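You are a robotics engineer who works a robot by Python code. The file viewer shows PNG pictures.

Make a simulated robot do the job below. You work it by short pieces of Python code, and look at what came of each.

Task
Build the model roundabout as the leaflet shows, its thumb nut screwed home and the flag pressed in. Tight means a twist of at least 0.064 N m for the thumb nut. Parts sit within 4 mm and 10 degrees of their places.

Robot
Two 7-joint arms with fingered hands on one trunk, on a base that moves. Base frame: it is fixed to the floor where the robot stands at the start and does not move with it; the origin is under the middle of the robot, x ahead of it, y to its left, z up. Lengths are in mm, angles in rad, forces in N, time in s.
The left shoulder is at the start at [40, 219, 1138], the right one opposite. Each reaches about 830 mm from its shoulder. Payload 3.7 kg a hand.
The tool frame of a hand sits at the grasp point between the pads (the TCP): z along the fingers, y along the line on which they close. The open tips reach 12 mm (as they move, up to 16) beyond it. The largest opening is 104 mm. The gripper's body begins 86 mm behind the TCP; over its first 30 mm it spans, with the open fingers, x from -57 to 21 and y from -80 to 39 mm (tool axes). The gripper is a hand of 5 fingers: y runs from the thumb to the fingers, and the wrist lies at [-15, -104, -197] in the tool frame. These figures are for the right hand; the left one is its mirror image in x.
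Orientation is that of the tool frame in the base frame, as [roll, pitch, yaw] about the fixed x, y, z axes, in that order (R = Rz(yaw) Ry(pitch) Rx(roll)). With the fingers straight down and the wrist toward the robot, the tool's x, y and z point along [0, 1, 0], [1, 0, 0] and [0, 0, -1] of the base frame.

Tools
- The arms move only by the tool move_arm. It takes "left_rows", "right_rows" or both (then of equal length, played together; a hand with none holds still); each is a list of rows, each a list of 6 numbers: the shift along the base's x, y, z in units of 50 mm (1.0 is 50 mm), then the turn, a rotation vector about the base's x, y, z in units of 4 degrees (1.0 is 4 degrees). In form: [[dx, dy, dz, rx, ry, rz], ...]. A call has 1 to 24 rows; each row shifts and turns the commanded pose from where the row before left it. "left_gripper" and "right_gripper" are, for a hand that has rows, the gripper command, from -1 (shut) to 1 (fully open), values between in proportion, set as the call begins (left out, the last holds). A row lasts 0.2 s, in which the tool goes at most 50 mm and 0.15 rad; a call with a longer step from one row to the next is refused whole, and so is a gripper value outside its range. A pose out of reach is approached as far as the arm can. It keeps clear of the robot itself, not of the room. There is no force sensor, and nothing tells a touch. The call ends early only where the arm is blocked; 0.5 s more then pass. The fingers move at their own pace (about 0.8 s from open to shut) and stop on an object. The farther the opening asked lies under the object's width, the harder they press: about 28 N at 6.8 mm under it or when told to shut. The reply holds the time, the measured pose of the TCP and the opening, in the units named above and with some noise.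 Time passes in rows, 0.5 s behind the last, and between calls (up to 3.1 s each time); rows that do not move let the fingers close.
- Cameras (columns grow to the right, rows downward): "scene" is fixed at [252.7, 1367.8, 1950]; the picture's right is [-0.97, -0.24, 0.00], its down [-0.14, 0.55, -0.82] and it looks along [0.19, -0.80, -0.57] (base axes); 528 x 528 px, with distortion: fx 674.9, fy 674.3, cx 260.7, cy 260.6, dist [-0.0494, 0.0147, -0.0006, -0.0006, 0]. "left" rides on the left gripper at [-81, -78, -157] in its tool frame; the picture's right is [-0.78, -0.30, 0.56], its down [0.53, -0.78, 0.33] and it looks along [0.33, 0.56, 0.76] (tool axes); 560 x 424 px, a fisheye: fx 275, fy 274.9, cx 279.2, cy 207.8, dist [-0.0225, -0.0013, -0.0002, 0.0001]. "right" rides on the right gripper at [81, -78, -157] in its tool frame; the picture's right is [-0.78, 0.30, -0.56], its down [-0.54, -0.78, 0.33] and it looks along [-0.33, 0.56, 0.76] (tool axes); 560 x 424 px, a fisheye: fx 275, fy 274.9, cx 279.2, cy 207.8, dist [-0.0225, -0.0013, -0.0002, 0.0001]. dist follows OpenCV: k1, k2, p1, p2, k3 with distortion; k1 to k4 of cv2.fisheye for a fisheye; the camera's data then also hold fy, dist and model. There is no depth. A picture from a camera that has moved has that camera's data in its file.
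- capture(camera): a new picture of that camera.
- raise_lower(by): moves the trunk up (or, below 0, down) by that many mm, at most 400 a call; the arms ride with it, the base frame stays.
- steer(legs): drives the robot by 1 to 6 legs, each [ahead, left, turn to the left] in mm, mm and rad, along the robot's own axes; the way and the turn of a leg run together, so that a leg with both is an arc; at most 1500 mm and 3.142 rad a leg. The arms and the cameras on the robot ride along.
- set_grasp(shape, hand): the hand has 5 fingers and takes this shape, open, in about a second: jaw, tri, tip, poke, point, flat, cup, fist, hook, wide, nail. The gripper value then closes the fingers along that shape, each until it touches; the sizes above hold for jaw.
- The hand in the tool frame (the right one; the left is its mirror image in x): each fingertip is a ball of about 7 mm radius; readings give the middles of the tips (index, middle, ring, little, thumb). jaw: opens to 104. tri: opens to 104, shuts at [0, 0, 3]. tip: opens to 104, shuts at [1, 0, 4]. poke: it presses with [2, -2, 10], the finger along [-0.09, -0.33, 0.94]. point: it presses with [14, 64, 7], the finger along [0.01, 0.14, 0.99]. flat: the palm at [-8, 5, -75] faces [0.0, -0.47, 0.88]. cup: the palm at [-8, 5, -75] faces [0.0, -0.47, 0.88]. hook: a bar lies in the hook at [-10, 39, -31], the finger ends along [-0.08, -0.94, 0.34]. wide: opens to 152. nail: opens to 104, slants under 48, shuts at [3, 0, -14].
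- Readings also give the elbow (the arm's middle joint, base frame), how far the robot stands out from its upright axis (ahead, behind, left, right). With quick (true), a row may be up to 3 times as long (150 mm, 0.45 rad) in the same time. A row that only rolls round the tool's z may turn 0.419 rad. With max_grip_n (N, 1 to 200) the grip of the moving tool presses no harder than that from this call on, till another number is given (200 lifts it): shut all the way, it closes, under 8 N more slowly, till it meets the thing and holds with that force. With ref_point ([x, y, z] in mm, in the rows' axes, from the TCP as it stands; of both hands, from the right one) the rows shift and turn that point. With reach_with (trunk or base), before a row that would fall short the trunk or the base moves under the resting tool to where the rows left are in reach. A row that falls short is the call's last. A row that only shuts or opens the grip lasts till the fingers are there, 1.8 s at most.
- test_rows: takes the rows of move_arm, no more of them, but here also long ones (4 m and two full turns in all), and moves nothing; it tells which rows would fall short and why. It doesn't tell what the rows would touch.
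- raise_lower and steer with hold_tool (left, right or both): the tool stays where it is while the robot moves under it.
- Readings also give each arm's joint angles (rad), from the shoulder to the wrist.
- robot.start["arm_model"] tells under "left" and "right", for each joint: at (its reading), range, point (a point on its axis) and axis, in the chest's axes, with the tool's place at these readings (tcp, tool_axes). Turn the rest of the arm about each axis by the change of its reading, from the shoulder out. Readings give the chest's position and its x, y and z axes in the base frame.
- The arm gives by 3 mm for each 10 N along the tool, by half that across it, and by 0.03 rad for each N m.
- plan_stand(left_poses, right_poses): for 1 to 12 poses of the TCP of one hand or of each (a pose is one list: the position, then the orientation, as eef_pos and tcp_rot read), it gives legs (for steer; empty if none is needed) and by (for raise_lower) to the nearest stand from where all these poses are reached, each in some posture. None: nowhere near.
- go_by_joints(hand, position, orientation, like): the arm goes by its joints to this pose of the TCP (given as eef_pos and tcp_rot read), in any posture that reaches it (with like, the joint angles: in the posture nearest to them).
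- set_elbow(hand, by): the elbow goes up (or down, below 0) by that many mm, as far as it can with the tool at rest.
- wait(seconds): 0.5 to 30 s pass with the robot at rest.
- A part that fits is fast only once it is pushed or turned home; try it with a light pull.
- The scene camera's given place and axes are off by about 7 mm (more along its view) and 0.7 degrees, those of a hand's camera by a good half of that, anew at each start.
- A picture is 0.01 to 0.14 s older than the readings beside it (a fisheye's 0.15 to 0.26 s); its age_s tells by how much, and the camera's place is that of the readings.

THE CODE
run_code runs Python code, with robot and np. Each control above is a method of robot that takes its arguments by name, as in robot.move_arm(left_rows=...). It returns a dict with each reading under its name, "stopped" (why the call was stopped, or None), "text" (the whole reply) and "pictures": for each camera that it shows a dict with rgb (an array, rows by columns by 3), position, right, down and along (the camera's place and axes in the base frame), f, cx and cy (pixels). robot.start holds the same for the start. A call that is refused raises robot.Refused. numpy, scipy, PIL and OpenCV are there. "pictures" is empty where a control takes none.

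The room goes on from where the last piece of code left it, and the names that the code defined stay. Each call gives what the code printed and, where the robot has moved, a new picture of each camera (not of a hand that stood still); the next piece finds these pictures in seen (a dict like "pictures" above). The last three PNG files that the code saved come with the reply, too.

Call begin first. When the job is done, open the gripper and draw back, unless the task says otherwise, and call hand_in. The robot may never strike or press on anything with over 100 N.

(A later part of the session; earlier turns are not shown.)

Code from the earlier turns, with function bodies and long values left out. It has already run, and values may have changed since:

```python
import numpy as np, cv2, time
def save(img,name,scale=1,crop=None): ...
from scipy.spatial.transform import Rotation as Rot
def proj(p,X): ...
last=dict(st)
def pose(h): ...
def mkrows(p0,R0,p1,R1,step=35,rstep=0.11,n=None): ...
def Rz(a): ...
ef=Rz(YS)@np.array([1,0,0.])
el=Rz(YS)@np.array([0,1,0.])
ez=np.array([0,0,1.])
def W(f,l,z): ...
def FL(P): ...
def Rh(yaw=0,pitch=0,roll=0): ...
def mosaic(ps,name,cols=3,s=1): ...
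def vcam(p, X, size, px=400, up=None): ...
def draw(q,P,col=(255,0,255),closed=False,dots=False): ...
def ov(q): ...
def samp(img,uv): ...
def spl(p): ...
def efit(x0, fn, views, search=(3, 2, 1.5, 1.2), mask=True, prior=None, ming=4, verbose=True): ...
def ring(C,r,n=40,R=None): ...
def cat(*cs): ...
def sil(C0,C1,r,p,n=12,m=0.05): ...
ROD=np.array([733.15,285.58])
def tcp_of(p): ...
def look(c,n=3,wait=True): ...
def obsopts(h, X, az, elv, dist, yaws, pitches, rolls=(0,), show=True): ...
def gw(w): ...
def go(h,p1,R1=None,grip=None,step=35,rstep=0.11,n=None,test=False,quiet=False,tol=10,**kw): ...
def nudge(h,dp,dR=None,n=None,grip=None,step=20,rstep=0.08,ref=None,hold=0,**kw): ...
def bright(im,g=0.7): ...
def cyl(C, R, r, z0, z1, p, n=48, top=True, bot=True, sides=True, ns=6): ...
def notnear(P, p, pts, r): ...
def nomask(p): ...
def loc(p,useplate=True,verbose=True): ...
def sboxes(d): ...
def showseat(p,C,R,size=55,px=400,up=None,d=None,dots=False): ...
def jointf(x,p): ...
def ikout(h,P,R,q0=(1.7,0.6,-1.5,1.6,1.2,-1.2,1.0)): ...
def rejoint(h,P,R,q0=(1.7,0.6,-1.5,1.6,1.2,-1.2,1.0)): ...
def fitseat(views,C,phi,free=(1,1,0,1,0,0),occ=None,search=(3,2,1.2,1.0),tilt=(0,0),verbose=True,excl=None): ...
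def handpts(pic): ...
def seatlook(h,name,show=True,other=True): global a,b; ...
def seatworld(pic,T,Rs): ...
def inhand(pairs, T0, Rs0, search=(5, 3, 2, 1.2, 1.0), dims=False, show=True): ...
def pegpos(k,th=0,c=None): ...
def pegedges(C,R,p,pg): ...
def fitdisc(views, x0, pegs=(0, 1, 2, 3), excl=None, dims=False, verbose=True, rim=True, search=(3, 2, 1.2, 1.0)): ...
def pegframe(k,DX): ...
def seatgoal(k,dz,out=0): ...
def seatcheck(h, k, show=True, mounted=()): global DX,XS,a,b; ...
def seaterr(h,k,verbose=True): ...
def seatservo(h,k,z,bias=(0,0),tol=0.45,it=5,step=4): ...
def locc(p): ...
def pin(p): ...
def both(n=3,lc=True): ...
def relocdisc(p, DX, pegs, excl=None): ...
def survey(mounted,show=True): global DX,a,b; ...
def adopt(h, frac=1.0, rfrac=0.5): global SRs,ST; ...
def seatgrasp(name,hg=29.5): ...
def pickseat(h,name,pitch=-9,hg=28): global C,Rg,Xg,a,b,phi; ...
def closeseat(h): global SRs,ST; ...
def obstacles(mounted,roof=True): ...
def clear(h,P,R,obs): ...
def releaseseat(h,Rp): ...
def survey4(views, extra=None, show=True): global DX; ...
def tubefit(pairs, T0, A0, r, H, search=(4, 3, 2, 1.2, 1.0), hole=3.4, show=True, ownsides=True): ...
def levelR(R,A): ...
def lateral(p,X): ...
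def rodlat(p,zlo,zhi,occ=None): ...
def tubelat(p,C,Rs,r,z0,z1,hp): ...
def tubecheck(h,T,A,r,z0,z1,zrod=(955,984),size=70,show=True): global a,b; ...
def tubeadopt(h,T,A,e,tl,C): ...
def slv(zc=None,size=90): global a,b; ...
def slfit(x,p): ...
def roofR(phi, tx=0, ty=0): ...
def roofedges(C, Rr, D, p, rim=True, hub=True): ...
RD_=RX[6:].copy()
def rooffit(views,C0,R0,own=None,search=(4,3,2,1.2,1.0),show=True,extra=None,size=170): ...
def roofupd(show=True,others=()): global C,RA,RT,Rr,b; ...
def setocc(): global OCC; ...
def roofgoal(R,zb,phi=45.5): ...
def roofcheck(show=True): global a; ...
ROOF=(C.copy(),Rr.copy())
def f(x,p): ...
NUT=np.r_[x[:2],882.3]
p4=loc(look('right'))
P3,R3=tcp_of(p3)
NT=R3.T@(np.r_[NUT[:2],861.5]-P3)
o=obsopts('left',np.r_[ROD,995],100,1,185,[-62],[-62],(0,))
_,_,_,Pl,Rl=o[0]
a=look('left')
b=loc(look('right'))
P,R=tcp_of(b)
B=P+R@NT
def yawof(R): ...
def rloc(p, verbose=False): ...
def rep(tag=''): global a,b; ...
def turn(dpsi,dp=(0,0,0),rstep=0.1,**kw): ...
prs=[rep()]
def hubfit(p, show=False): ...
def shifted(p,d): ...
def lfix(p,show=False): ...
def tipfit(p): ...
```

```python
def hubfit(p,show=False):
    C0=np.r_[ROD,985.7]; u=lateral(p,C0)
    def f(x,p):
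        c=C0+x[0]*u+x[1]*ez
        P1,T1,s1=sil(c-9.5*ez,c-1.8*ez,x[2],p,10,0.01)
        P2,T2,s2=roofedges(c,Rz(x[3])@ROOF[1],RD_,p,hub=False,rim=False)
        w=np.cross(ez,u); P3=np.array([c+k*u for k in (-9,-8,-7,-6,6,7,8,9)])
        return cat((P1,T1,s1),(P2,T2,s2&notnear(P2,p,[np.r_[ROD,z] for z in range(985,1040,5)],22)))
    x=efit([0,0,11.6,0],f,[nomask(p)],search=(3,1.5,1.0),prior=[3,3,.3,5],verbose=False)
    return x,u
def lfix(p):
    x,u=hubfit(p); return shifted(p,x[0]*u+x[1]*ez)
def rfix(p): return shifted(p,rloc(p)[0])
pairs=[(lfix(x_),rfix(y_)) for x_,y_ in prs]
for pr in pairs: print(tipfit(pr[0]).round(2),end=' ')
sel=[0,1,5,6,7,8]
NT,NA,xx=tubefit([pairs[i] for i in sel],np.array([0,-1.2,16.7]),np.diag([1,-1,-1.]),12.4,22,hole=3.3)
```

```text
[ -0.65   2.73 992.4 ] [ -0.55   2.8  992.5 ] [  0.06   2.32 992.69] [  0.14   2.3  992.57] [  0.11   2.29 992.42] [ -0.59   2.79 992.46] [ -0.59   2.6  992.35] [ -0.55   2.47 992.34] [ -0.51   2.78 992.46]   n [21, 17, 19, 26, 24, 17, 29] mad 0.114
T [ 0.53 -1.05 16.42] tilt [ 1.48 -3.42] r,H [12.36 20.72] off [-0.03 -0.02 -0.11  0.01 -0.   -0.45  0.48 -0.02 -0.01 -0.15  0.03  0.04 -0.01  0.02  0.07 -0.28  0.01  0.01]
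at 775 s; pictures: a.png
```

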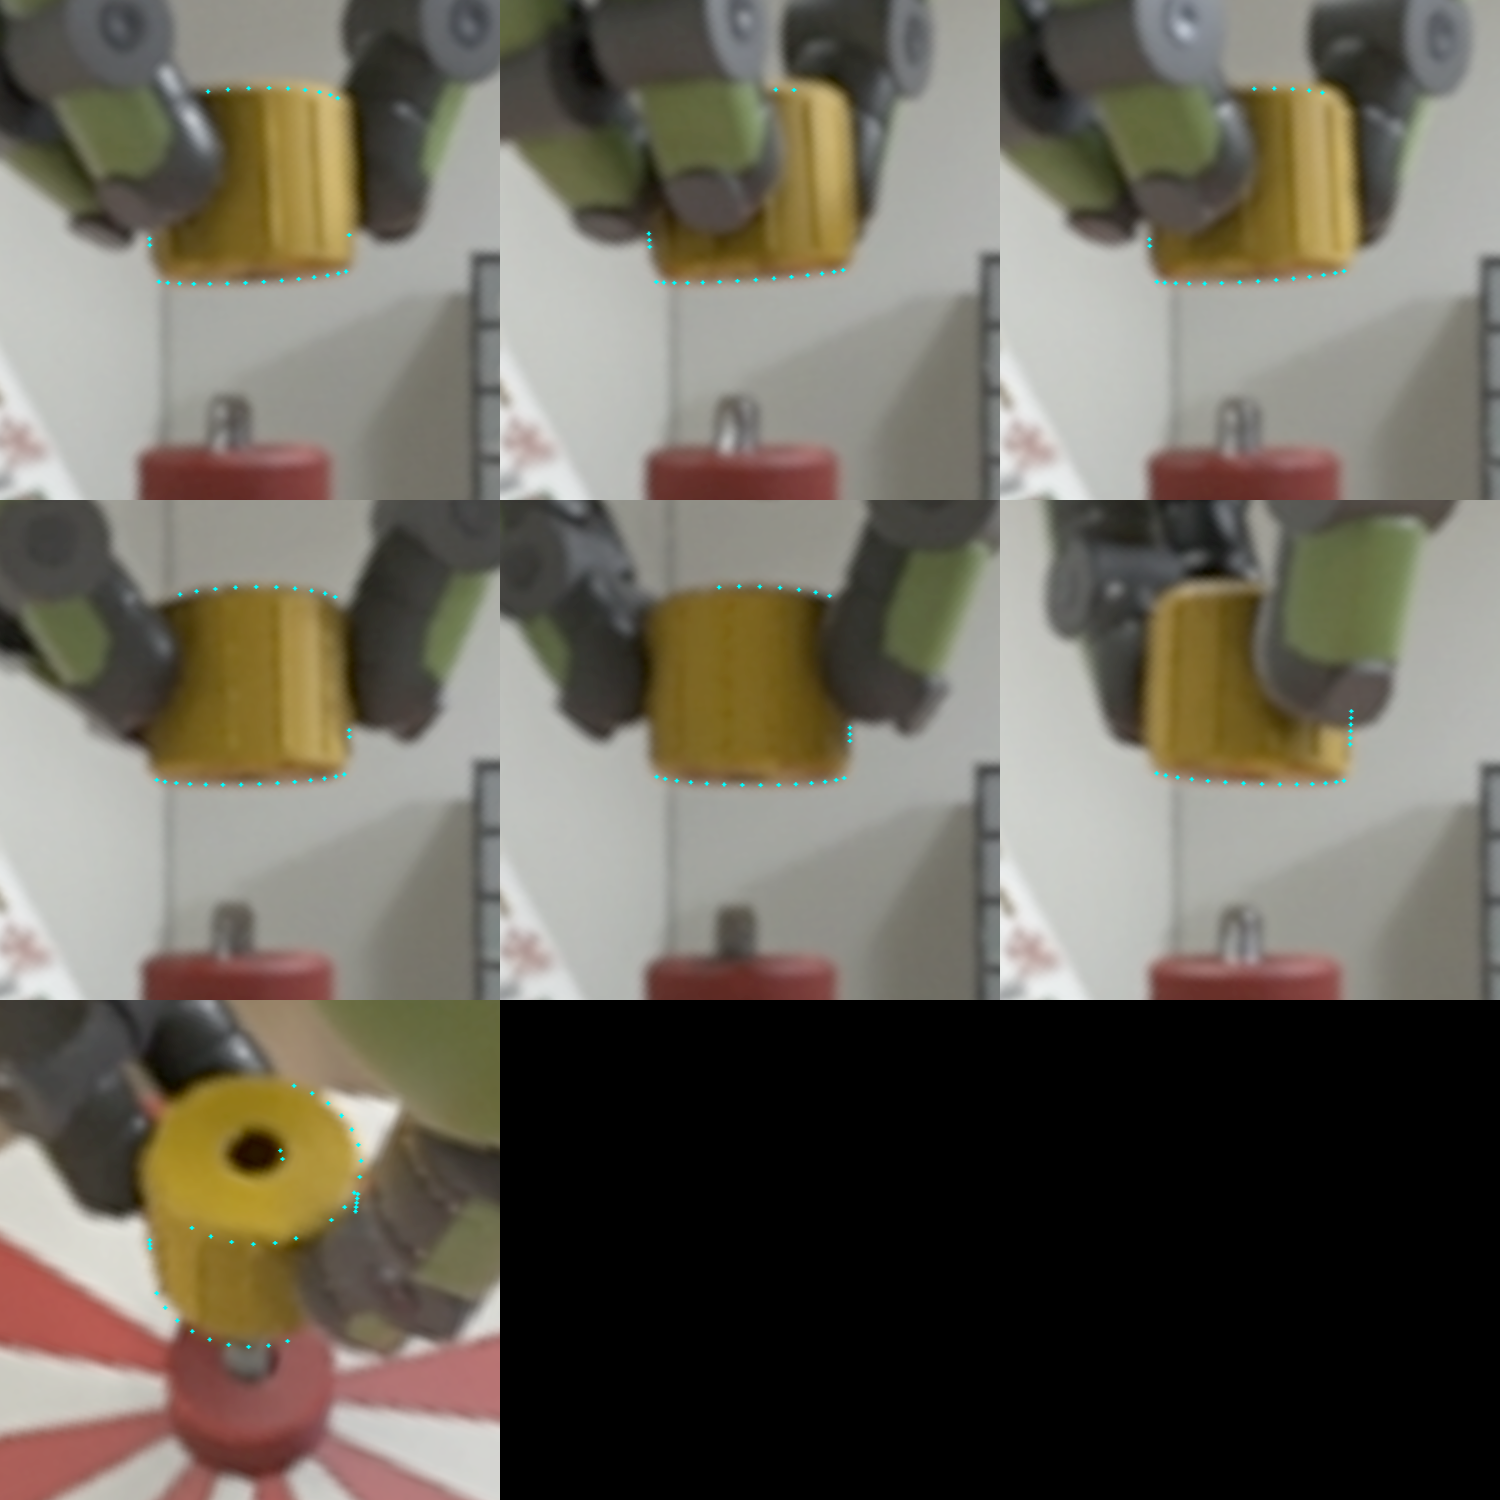

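```python
TIP=np.array(W(666.35,419.05,993.0))
def hp2(pic,rr=7.0):
    return handpts(pic)
def nutcheck(show=True,fit=True,pri=(0.6,1.5)):
    global a,b,NT,NA
    a=lfix(look('left',3)); b0=loc(look('right',3,False),verbose=False); d,ln_,ph=rloc(b0); b=shifted(b0,d)
    P,R=tcp_of(b); hp=handpts(b); T0,A0=NT.copy(),NA.copy()
    def wd(x): return P+R@x[:3],R@A0@Rot.from_rotvec(np.radians([x[3],x[4],0])).as_matrix()
    def f(x,p):
        C_,Rs=wd(x)
        if p['name']=='right':
            P1,T1,s1=cyl(C_,Rs,12.3,0.2,20.7,p,48,ns=12); P2,T2,E=ring(C_+20.9*Rs[:,2],3.3,16,Rs)
            s1&=notnear(P1,p,[h_ for h_ in hp if np.linalg.norm(h_-p['position'])<np.linalg.norm(C_+12*Rs[:,2]-p['position'])+4],8.0)
            return cat((P1,T1,s1),(P2,T2,np.ones(16,bool)))
        P1,T1,s1=cyl(C_,Rs,12.3,0,20.9,p,48,sides=False); P2,T2,s2=sil(C_+1.5*Rs[:,2],C_+19*Rs[:,2],12.36,p,30,0.01)
        P1,T1,s1=cat((P1,T1,s1),(P2,T2,s2))
        front=[h_ for h_ in hp if np.linalg.norm(h_-p['position'])<np.linalg.norm(C_-p['position'])+8]
        s1&=notnear(P1,p,front,7.8)&notnear(P1,p,[TIP,TIP-[0,0,4]],4)
        return P1,T1,s1
    x=np.r_[T0,0,0]
    if fit: x=efit(x,f,[nomask(a),nomask(b)],search=(2,1.3,1.0),prior=[pri[0]]*3+[pri[1]]*2,verbose=False)
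    B,Rs=wd(x); NT=x[:3]; NA=R.T@Rs
    print('psi %.1f'%yawof(R),'nut-tip',FL(B-TIP).round(2),'lean',np.degrees([Rs[:,2]@ef,Rs[:,2]@el]).round(1),'NT',NT.round(2),'| roof d',FL(d).round(1),ln_.round(1),ph.round(1),'w',last['right_grip_width'])
    if show:
        ims=[]
        for p in (a,b):
            q=vcam(p,np.r_[ROD,B[2]+7],60,600); q['rgb']=bright(q['rgb']); P_,T_,s=f(x,p); draw(q,P_[s][::2],(0,255,255),dots=True); ims.append(ov(q))
        mosaic(ims,'a.png',2)
    return B,Rs,P,R
def nutmove(B,Rs,P,R,target,dpsi=0,level=True,**kw):
    dR=Rz(dpsi)@((levelR(R,NA)@R.T) if level else np.eye(3))
    return nudge('right',np.array(target)-(P+dR@(B-P)),dR,**kw)
turn(90); turn(85)
B,Rs,P,R=nutcheck()
nutmove(B,Rs,P,R,TIP+[0,0,4],step=5)
B,Rs,P,R=nutcheck()
```

```text
psi 119.9 nut-tip [-0.91 -5.05 15.56] lean [1.4 2.9] NT [-0.08 -0.67 16.7 ] | roof d [-0.7  0.9  0.2] [-0.   0.2] 48.3 w 17.1
psi 120.0 nut-tip [0.34 1.01 3.48] lean [-0.1 -0.4] NT [-0.08 -0.78 16.49] | roof d [-0.6  0.8  0.4] [-0.   0.2] 48.3 w 17.1
at 785 s; pictures: scene, right, a.png
```

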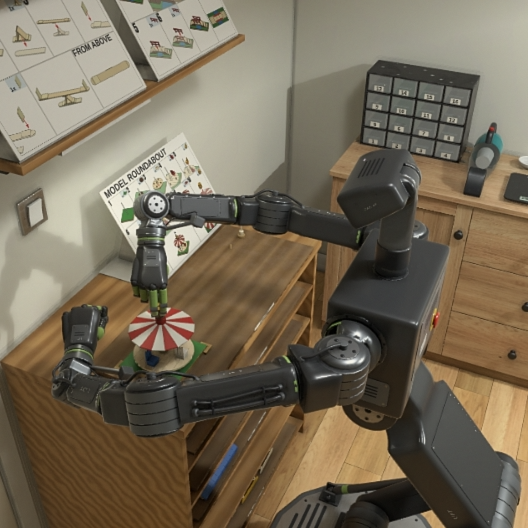

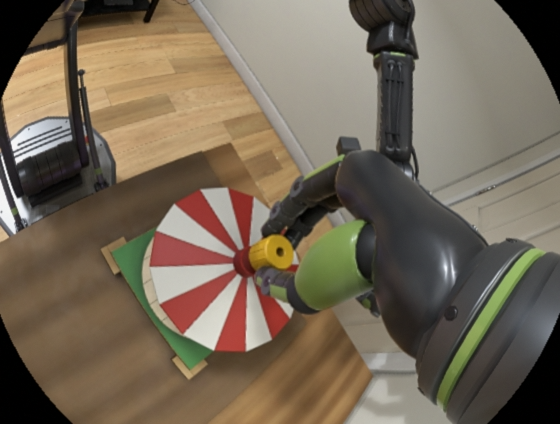

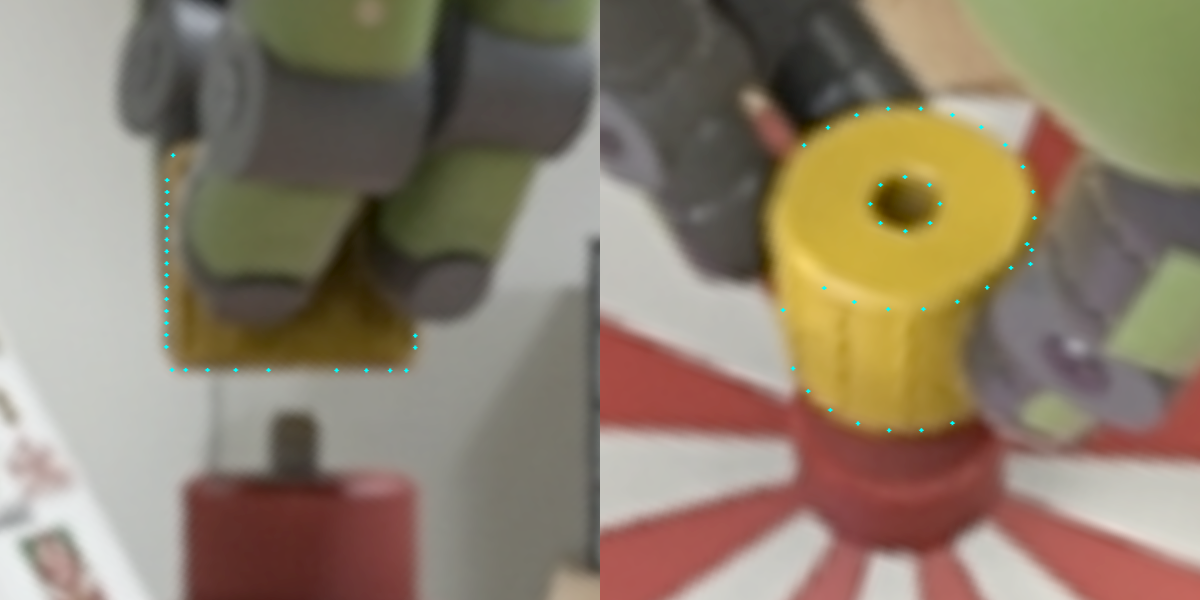

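```python
for i in range(5):
    e=(B-TIP)[:2]
    nudge('right',np.r_[-0.75*e,0.7*(TIP[2]+1.2-B[2])])
    B,Rs,P,R=nutcheck()
    if np.linalg.norm((B-TIP)[:2])<0.5: break
e=(B-TIP)[:2]
if np.linalg.norm(e)<0.7:
    nudge('right',np.r_[-0.5*e,TIP[2]-2.0-B[2]],step=1.2)
    B,Rs,P,R=nutcheck()
```

```text
psi 120.0 nut-tip [1.12 0.05 0.9 ] lean [-0.2 -0.3] NT [-0.1  -0.86 16.51] | roof d [-0.6  0.8  0. ] [-0.1  0.1] 48.3 w 17.1
psi 120.0 nut-tip [-0.14 -0.07  1.77] lean [ 0.1 -0.4] NT [-0.04 -0.84 16.41] | roof d [-0.4  0.9 -0. ] [0.  0.3] 48.3 w 17.1
psi 120.0 nut-tip [ 0.5   0.18 -1.38] lean [-0.7 -0.5] NT [-0.8  -0.99 16.21] | roof d [-0.6  0.8  0.2] [-0.   0.3] 48.2 w 16.6
at 788 s; pictures: scene, right, a.png
```

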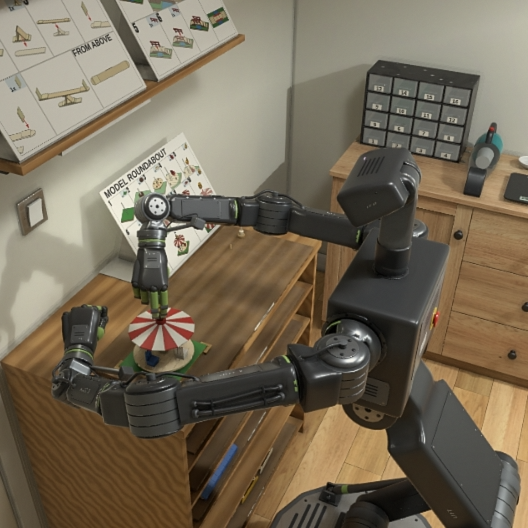

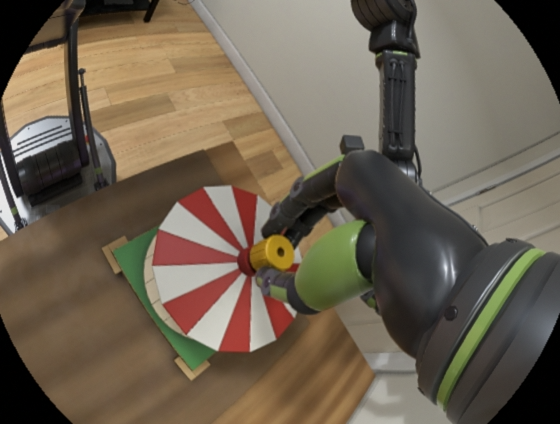

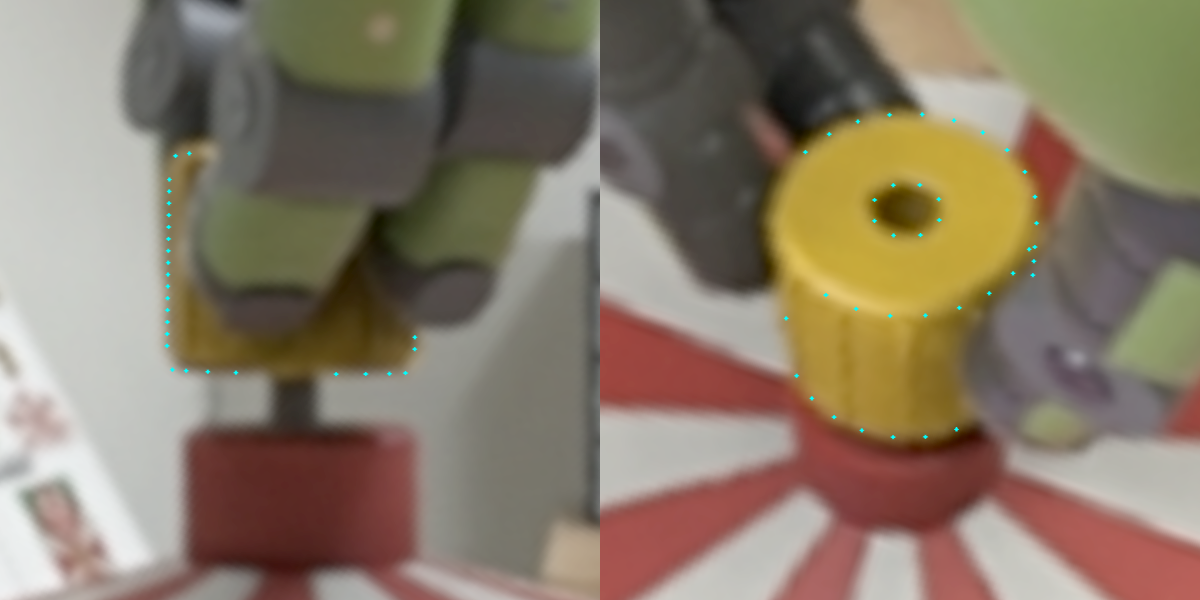

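```python
def gapfit(p,lat=(-8,-7,-6,-5,5,6,7,8),pr=False):
    # heights (over the nominal hub top) where the colour changes between hub, background and nut
    C0=np.r_[ROD,985.7]; u=lateral(p,C0); zs=np.arange(-4,12,0.1)
    Pts=C0+np.array(lat)[:,None,None]*u+zs[None,:,None]*ez
    c=samp(spl(p),proj(p,Pts.reshape(-1,3)).reshape(len(lat),len(zs),2)).mean(0)
    g=np.linalg.norm(c[4:]-c[:-4],axis=1); z=zs[2:-2]
    pk=[i for i in range(1,len(g)-1) if g[i]>g[i-1] and g[i]>=g[i+1] and g[i]>0.25*g.max()]
    return [(round(z[i],1),int(g[i])) for i in pk]
print(gapfit(a)); z0=pose('right')[0][2]
nudge('right',np.r_[-0.5*(B-TIP)[:2],-1.5],n=2)
B,Rs,P,R=nutcheck(); print(gapfit(a),pose('right')[0][2]-z0)
```

```text
[(np.float64(0.6), 35), (np.float64(5.6), 35)]
psi 119.8 nut-tip [ 0.57  0.25 -1.33] lean [-1.2 -0.5] NT [-1.2  -1.16 15.86] | roof d [-0.6  0.9  0.2] [-0.2  0.2] 48.2 w 17.0
[(np.float64(0.6), 35), (np.float64(5.6), 34)] -0.2999999999999545
at 789 s; pictures: scene, a.png
```

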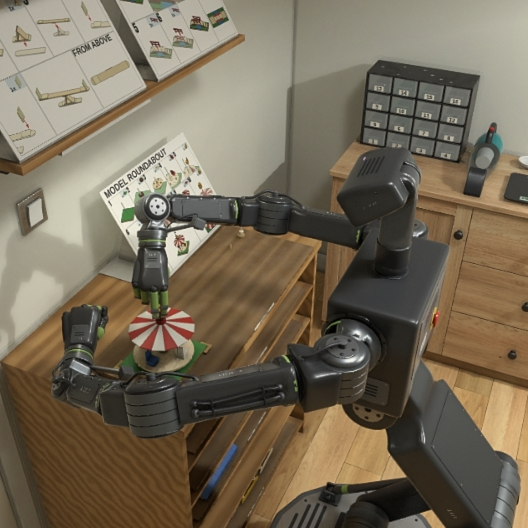

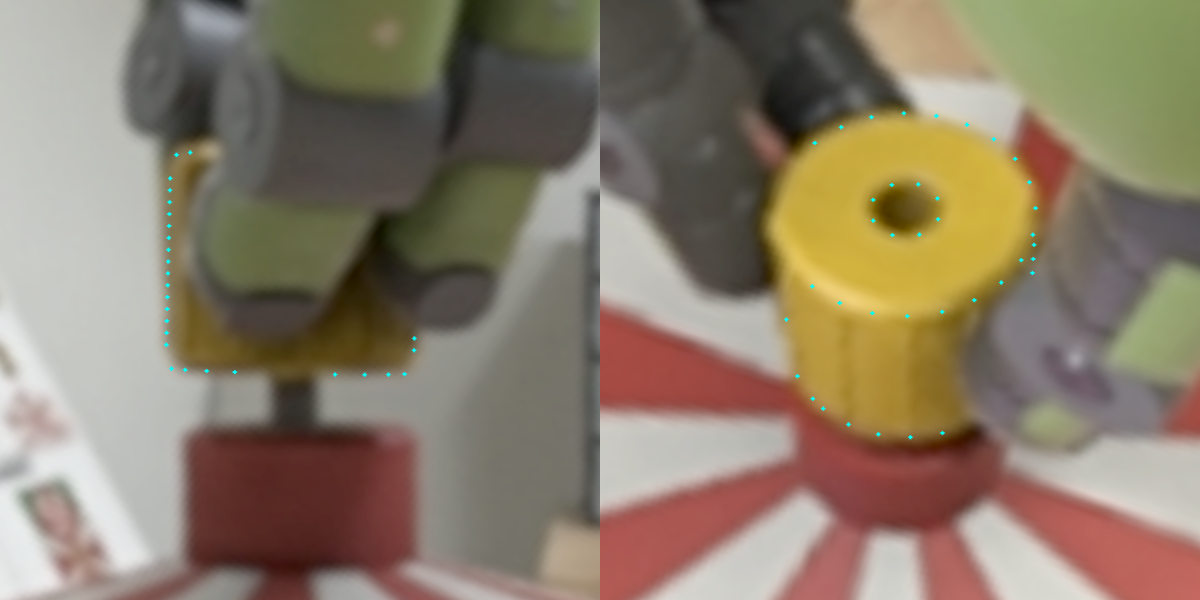

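```python
def gap(p):
    g=gapfit(p); return [float(x[0]) for x in g]
def screw(dpsi,dz=0,dxy=(0,0),**kw):
    # turn about the nut's axis (as last seen)
    ref=np.r_[(B+10*Rs[:,2]-P)[:2],0]
    return nudge('right',np.r_[dxy,dz],Rz(dpsi),rstep=0.09,ref=ref,**kw)
for i in range(2):
    screw(-30)
    B,Rs,P,R=nutcheck(); print('   gap',gap(a),'hand z',P[2].round(1))
```

```text
psi 90.0 nut-tip [ 0.42 -0.13 -1.36] lean [-0.8  0. ] NT [-0.39 -1.37 15.74] | roof d [-0.1  0.9  1.2] [0.  0.2] 48.3 w 16.5
   gap [-1.8, 0.7, 5.4] hand z 1007.4
psi 60.0 nut-tip [-0.37 -1.91 -0.71] lean [-0.1  4.5] NT [-0.36 -2.56 14.68] | roof d [-0.2  0.3  0.5] [-0.   0.2] 48.3 w 17.7
   gap [0.6, 5.3] hand z 1007.0
at 793 s; pictures: scene, right, a.png
```

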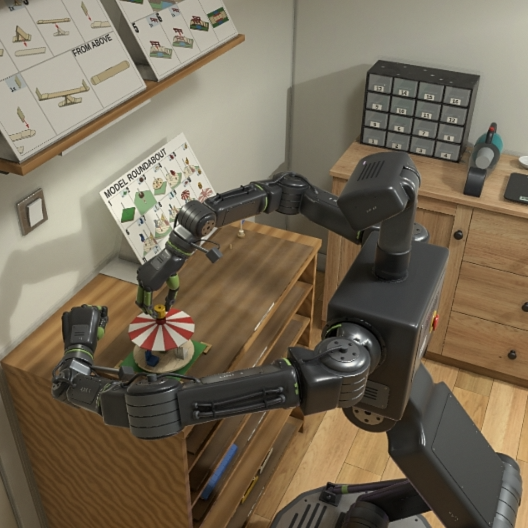

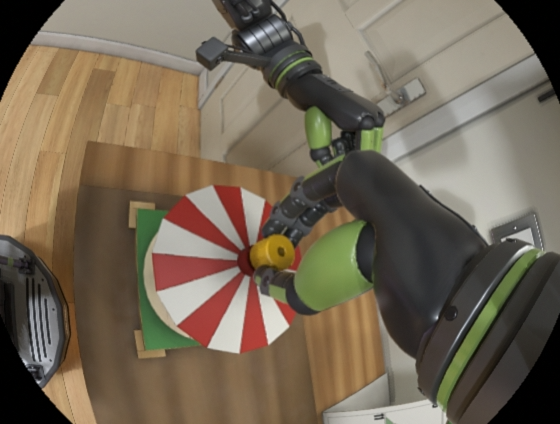

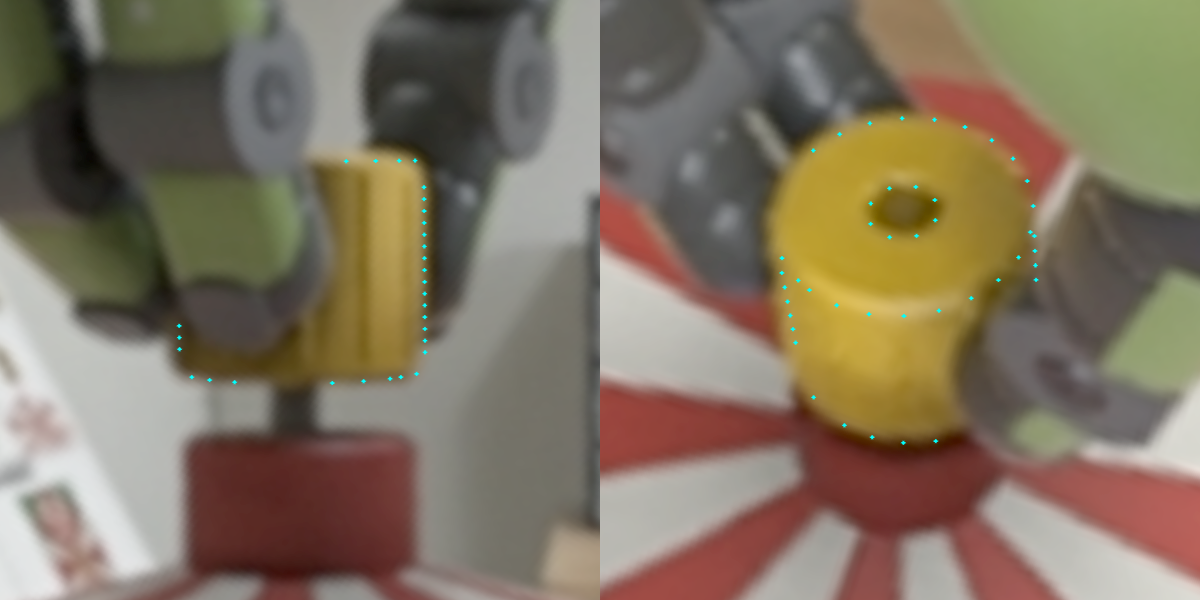

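```python
def st(show=True,n=3):
    global a,b,P,R,GAP
    a=lfix(look('left',n)); b0=loc(look('right',2,False),verbose=False); d,ln_,ph=rloc(b0); b=shifted(b0,d); P,R=tcp_of(b)
    GAP=gap(a); t=np.array(last['right_fingertips'])[[0,1,4]]
    print('psi %.1f'%yawof(R),'axis in tool',(R.T@(np.r_[TIP[:2],P[2]-3.3]-P))[:2].round(1),'z %.1f'%P[2],'tilt',np.degrees([-R[:,2]@ef,-R[:,2]@el]).round(1),'gap',GAP,'| roof',FL(d).round(1),ln_.round(1),ph.round(1),'| tips',t[:,:2].ravel())
    if show: mosaic([bright(vcam(p,np.r_[ROD,997],60,600)['rgb']) for p in (a,b)],'a.png',2)
def screw(dpsi,dz=0,dxy=(0,0),rstep=0.09,**kw):
    ref=np.r_[(TIP-P)[:2],0]
    return nudge('right',np.r_[dxy,dz],Rz(dpsi),rstep=rstep,ref=ref,**kw)
ims=[]
for i in range(4):
    screw(-29); st(False); ims.append(bright(vcam(a,np.r_[ROD,997],60,450)['rgb'])); ims.append(bright(vcam(b,np.r_[ROD,997],60,450)['rgb']))
mosaic(ims[::2]+ims[1::2],'a.png',4)
```

```text
psi 31.0 axis in tool [-0.7 -1. ] z 1006.8 tilt [-2.7  1.2] gap [-1.9, 0.7, 5.2] | roof [-0.1  0.1  0.2] [0.1 0. ] 48.3 | tips [  7.8  13.7  -8.4  13.1   0.  -18.2]
psi 2.0 axis in tool [-0.8 -0.9] z 1006.8 tilt [-2.   2.8] gap [0.6, 5.2] | roof [-0.1  0.1  0.8] [0.1 0. ] 48.3 | tips [  7.8  13.7  -8.7  14.7   0.  -18.2]
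psi -27.1 axis in tool [-1.2 -0.3] z 1007.0 tilt [-0.3  3.5] gap [0.5, 5.1] | roof [-0.5 -0.1  0.3] [-0.1  0.1] 48.4 | tips [  8.7  13.5  -7.8  14.3  -0.9 -18.2]
psi -56.0 axis in tool [-0.7 -0.7] z 1006.6 tilt [1.1 3. ] gap [-1.8, 0.7, 5.1] | roof [-0.6  0.1  1. ] [ 0.1 -0.1] 48.3 | tips [  8.7  13.5  -7.8  14.3  -1.  -17.2]
at 802 s; pictures: scene, right, a.png
```

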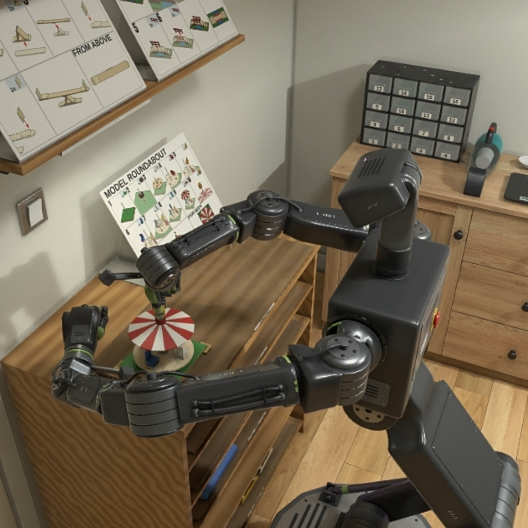

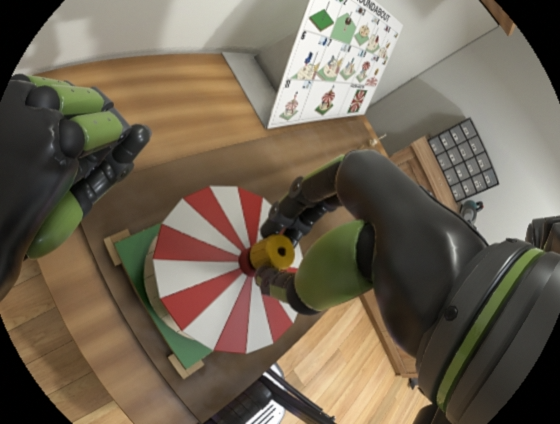

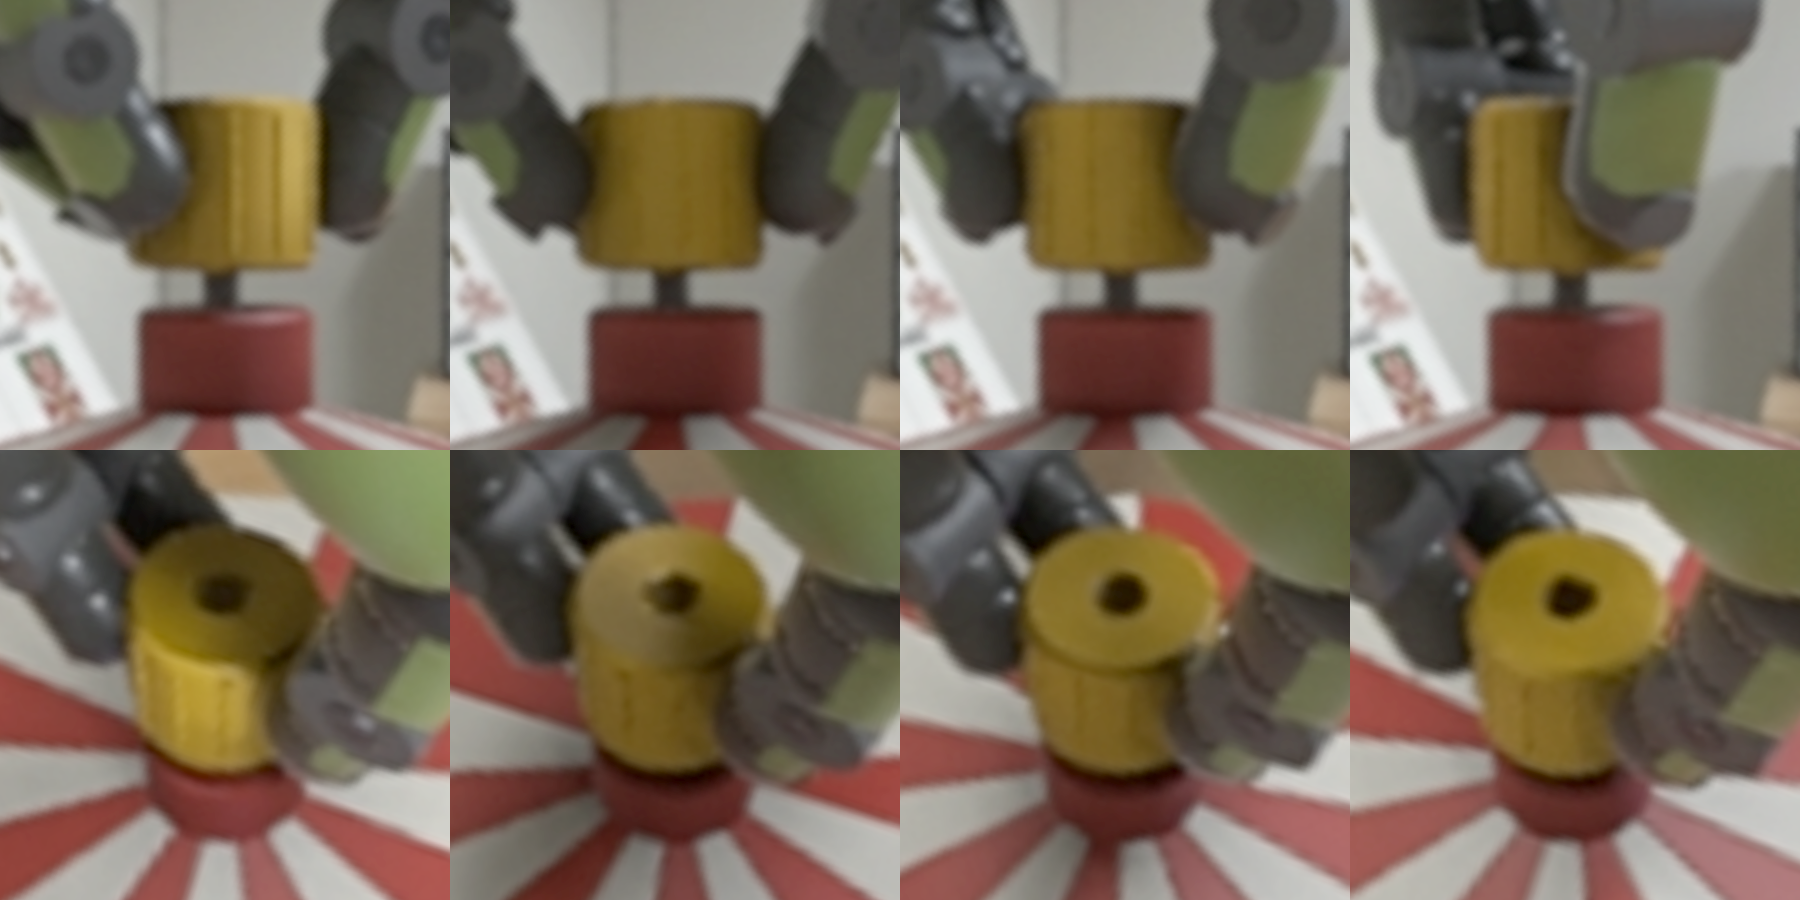

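```python
nudge('right',2.0*ez,n=2); st()
nudge('right',1.2*ez,n=2); st()
```

```text
psi -55.9 axis in tool [-0.4 -0.7] z 1007.1 tilt [1.2 3. ] gap [0.7, 5.1] | roof [-0.   0.1  1.2] [ 0.1 -0. ] 48.3 | tips [  8.7  13.5  -7.8  14.3   0.5 -17.7]
psi -55.9 axis in tool [-0.3 -0.5] z 1007.4 tilt [1.2 3. ] gap [0.8, 5.1] | roof [0.4 0.4 1.5] [ 0.2 -0.1] 48.4 | tips [  8.7  13.5  -7.8  14.3   0.5 -17.7]
at 804 s; pictures: scene, a.png
```

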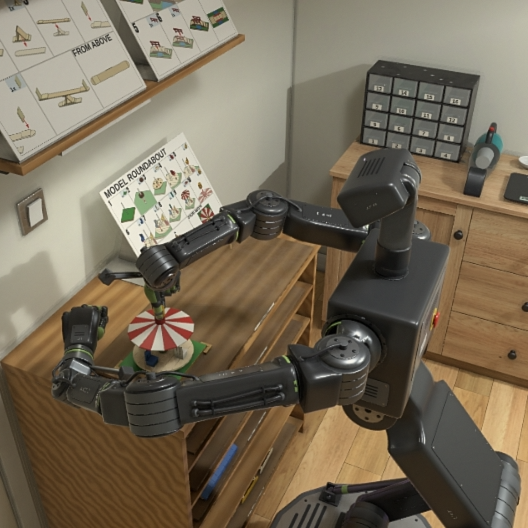

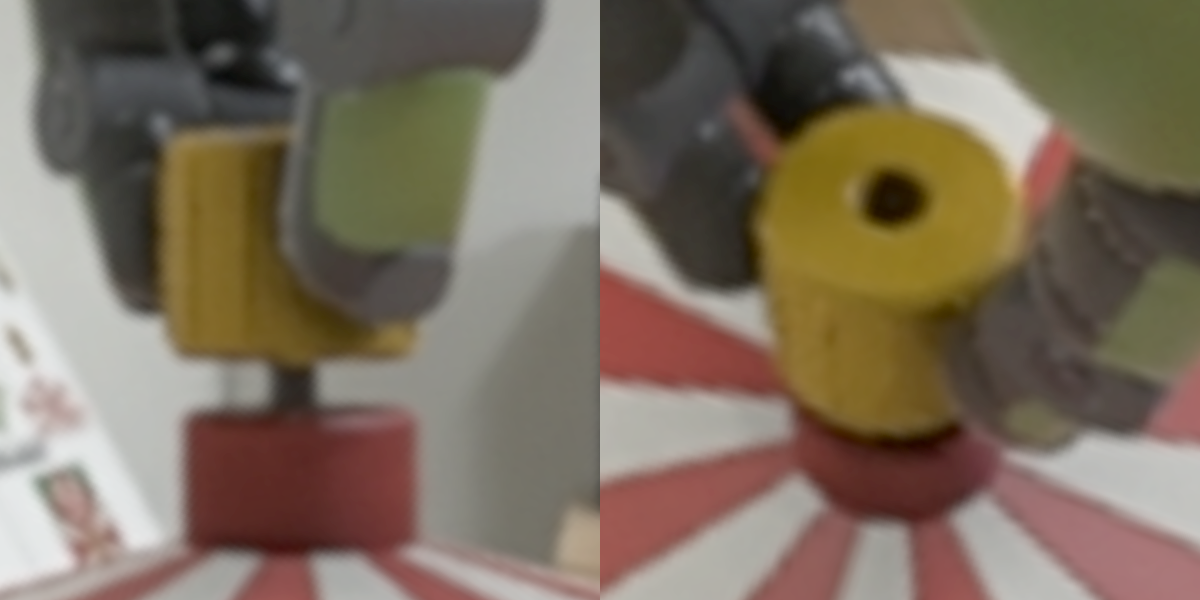

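```python
nudge('right',-1.0*ez,n=1)
nudge('right',[0,0,0],n=3,grip=gw(34)); st()
```

```text
psi -55.9 axis in tool [-1.2 -0.6] z 1008.1 tilt [1.2 3. ] gap [-1.8, 0.7, 5.0] | roof [-0.1  0.2  1.1] [ 0.1 -0. ] 48.3 | tips [  9.2  24.7  -9.3  24.9  -0.1 -25.8]
at 807 s; pictures: scene, right, a.png
```

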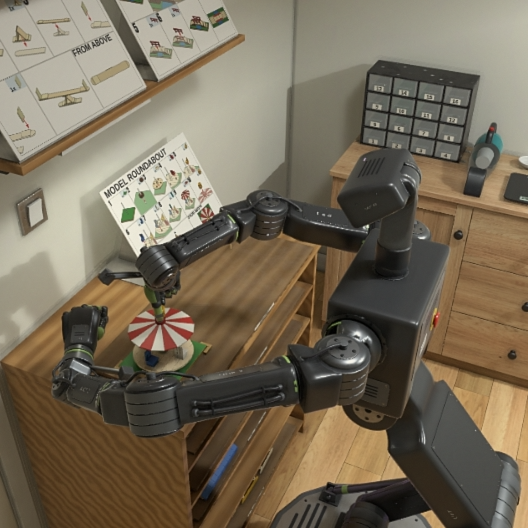

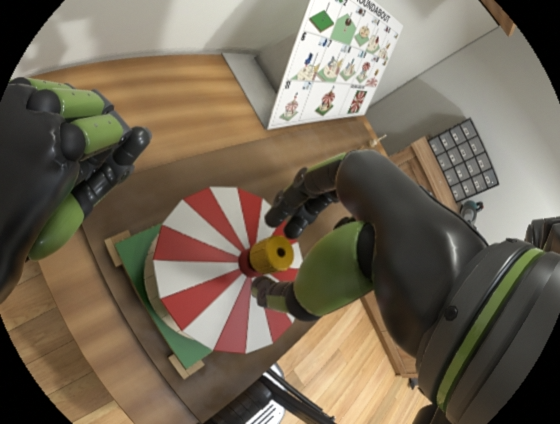

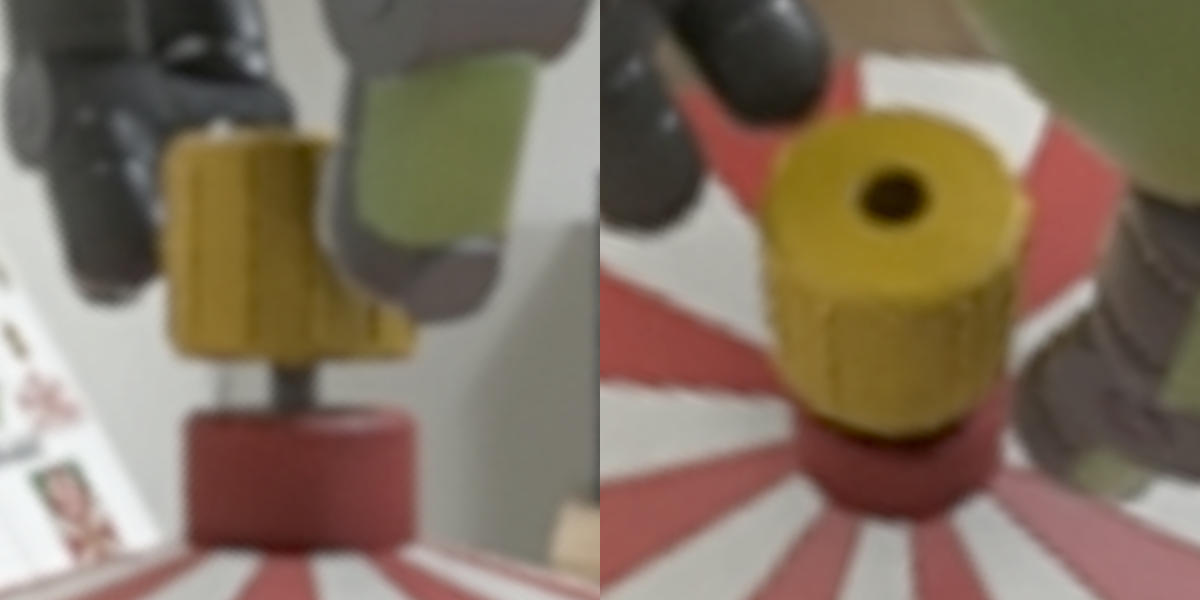

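```python
AX=np.array([0,-0.8,3.3])
def centre(psi,ztcp,tol=0.6,it=4):
    for i in range(it):
        Rg=Rh(psi); Pg=np.r_[TIP[:2],ztcp]-np.r_[(Rg@AX)[:2],0]; e=Pg-P; er=np.degrees(Rot.from_matrix(Rg@R.T).magnitude())
        if np.linalg.norm(e[:2])<tol and abs(e[2])<1.0 and er<1: break
        nudge('right',e*(1 if i==0 else 0.75),Rg@R.T if er>0.5 else None,rstep=0.12); st(False,2)
def back(psi=120):
    d=psi-yawof(R); screw(d,rstep=0.14); st(False,2)
def stroke(ztcp,deg=175,grip=7,psi=120):
    back(psi); centre(psi,ztcp)
    nudge('right',[0,0,0],n=4,grip=-1,max_grip_n=grip)
    screw(-deg,dz=-0.4-deg/360,rstep=0.1); print(' after stroke:',end=' '); st()
def release():
    nudge('right',[0,0,0],n=3,grip=gw(34)); print(' open:',end=' '); st(False)
stroke(1008.3); release()
```

```text
psi 120.3 axis in tool [-2.8  0.3] z 1008.3 tilt [-1.1 -2.9] gap [-1.8, 0.7, 5.0] | roof [-0.3  1.3 -0.4] [-0.1  0.4] 48.4 | tips [  9.2  24.7  -9.3  24.9  -0.1 -25.8]
psi 119.7 axis in tool [ 0.5 -1.4] z 1009.1 tilt [-0.2 -0.2] gap [-1.8, 0.7, 5.0] | roof [-0.4  0.9  0.2] [-0.   0.1] 48.3 | tips [  9.2  24.7  -9.3  24.9  -0.1 -25.8]
psi 119.6 axis in tool [ 0.  -1.5] z 1008.3 tilt [-0.2 -0.2] gap [-1.9, 0.7, 5.0] | roof [-0.2  0.9  0.4] [-0.1  0.1] 48.2 | tips [  9.2  24.7  -9.3  24.9  -0.1 -25.8]
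psi 119.7 axis in tool [-1.  -0.8] z 1008.1 tilt [-0.1 -0.2] gap [-1.8, 0.7, 5.0] | roof [-0.2  1.1 -0.5] [-0.1  0.2] 48.3 | tips [  9.2  24.7  -9.3  24.9  -0.1 -25.8]
psi 119.7 axis in tool [-0.3 -0.3] z 1008.0 tilt [-0.1 -0.2] gap [-1.9, 0.7, 5.0] | roof [-0.3  1.   0.1] [-0.   0.4] 48.3 | tips [  9.2  24.7  -9.3  24.9  -0.1 -25.8]
 after stroke: psi -55.1 axis in tool [-1.8 -0.6] z 1007.2 tilt [0.4 0.2] gap [-1.5, 1.1, 4.8] | roof [-0.4  1.1  1.4] [-0.1  0.4] 48.2 | tips [  8.2  13.  -10.   13.8  -0.4 -19.3]
 open: psi -55.1 axis in tool [-2.6  0.8] z 1008.0 tilt [0.4 0.2] gap [-1.9, 0.7, 4.5] | roof [-0.4  0.1  0.8] [-0.2 -0. ] 48.2 | tips [  9.5  25.7  -9.4  25.6   0.5 -26. ]
at 829 s; pictures: scene, a.png
```

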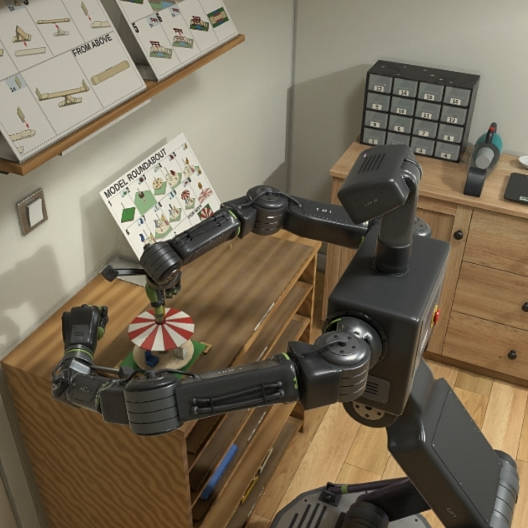

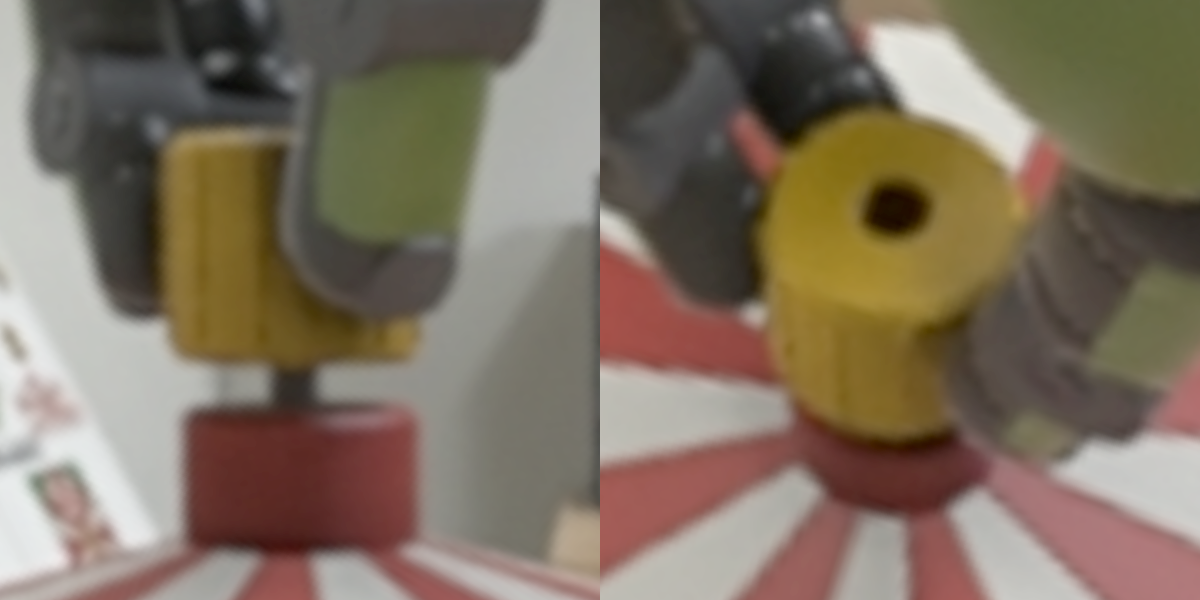

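```python
def st(show=True,n=3,quiet=False):
    global a,b,P,R,GAP,RF
    a=lfix(look('left',n)); b0=loc(look('right',2,False),verbose=False); d,ln_,ph=rloc(b0); b=shifted(b0,d); P,R=tcp_of(b); RF=(d,ln_,ph)
    GAP=gap(a); t=np.array(last['right_fingertips'])[[0,1,4]]
    if not quiet: print('psi %.1f'%yawof(R),'axis in tool',(R.T@(np.r_[TIP[:2],P[2]-3.3]-P))[:2].round(1),'z %.1f'%P[2],'gap',GAP,'| roof',FL(d).round(1),ln_.round(1),ph.round(1),'| tips',t[:,:2].ravel())
    if show: mosaic([bright(vcam(p,np.r_[ROD,997],60,600)['rgb']) for p in (a,b)],'a.png',2)
def centre(psi,ztcp,tol=0.7,it=5):
    for i in range(it):
        Rg=Rh(psi); Pg=np.r_[TIP[:2],ztcp]-np.r_[(Rg@AX)[:2],0]; e=Pg-P; er=np.degrees(Rot.from_matrix(Rg@R.T).magnitude())
        if np.linalg.norm(e[:2])<tol and abs(e[2])<1.0 and er<1: break
        nudge('right',e*(0.9 if i==0 else 0.7),Rg@R.T if er>0.5 else None,rstep=0.12); st(False,2,True)
    print(' centred',FL(e).round(1))
def back(psi):
    d=psi-yawof(R); screw(d,rstep=0.14); st(False,2,True)
def stroke(ztcp,deg=170,grip=7,psi=112):
    back(psi); centre(psi,ztcp)
    nudge('right',[0,0,0],n=4,grip=-1,max_grip_n=grip)
    screw(-deg,dz=-0.7-deg/360,dxy=(-1.3*el-0.4*ef)[:2],rstep=0.1); print(' after stroke:',end=' '); st()
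zt=1007.8
for k in range(3):
    stroke(zt); release(); zt-=0.47
```

```text
centred [ 0.7  0.2 -0.1]
 after stroke: psi -58.2 axis in tool [-1.6 -0.7] z 1007.0 gap [0.9, 4.2] | roof [-0.4  0.7  1.2] [-0.1  0.3] 48.3 | tips [  9.4  14.2  -9.5  13.9   0.1 -19.4]
 open: psi -58.2 axis in tool [-2.7  0.4] z 1007.3 gap [-1.8, 0.7, 4.0] | roof [-0.1  0.1  1.1] [-0.1 -0.1] 48.2 | tips [  9.1  25.3  -8.2  25.7   0.4 -24.7]
 centred [-0.9 -0.1  0.4]
 after stroke: psi -57.8 axis in tool [-0.7 -1.5] z 1007.6 gap [-1.9, 0.7, 3.5] | roof [-0.7  0.1  0.7] [-0.  -0.1] 48.1 | tips [  9.4  13.2  -8.8  13.9   0.3 -19.9]
 open: psi -57.8 axis in tool [-0.5 -1. ] z 1008.3 gap [-1.9, 0.7, 3.5] | roof [-0.7  0.   0.6] [-0.1 -0.1] 48.1 | tips [  8.7  26.1  -8.7  25.2   0.2 -26.2]
 centred [-0.3  0.4 -0.1]
 after stroke: psi -58.0 axis in tool [-1.  -0.8] z 1006.2 gap [-1.8, -0.5, 0.8, 3.1] | roof [-0.6  0.2  0.7] [-0.  -0.1] 48.0 | tips [  8.9  12.6  -8.9  13.7   0.7 -19.1]
 open: psi -58.4 axis in tool [-1.3 -0.3] z 1006.0 gap [-1.9, 0.7, 3.0] | roof [-0.8  0.   0.5] [-0.2 -0.1] 48.1 | tips [  8.9  24.7  -8.9  24.9  -0.2 -25.9]
at 890 s; pictures: scene, right, a.png
```

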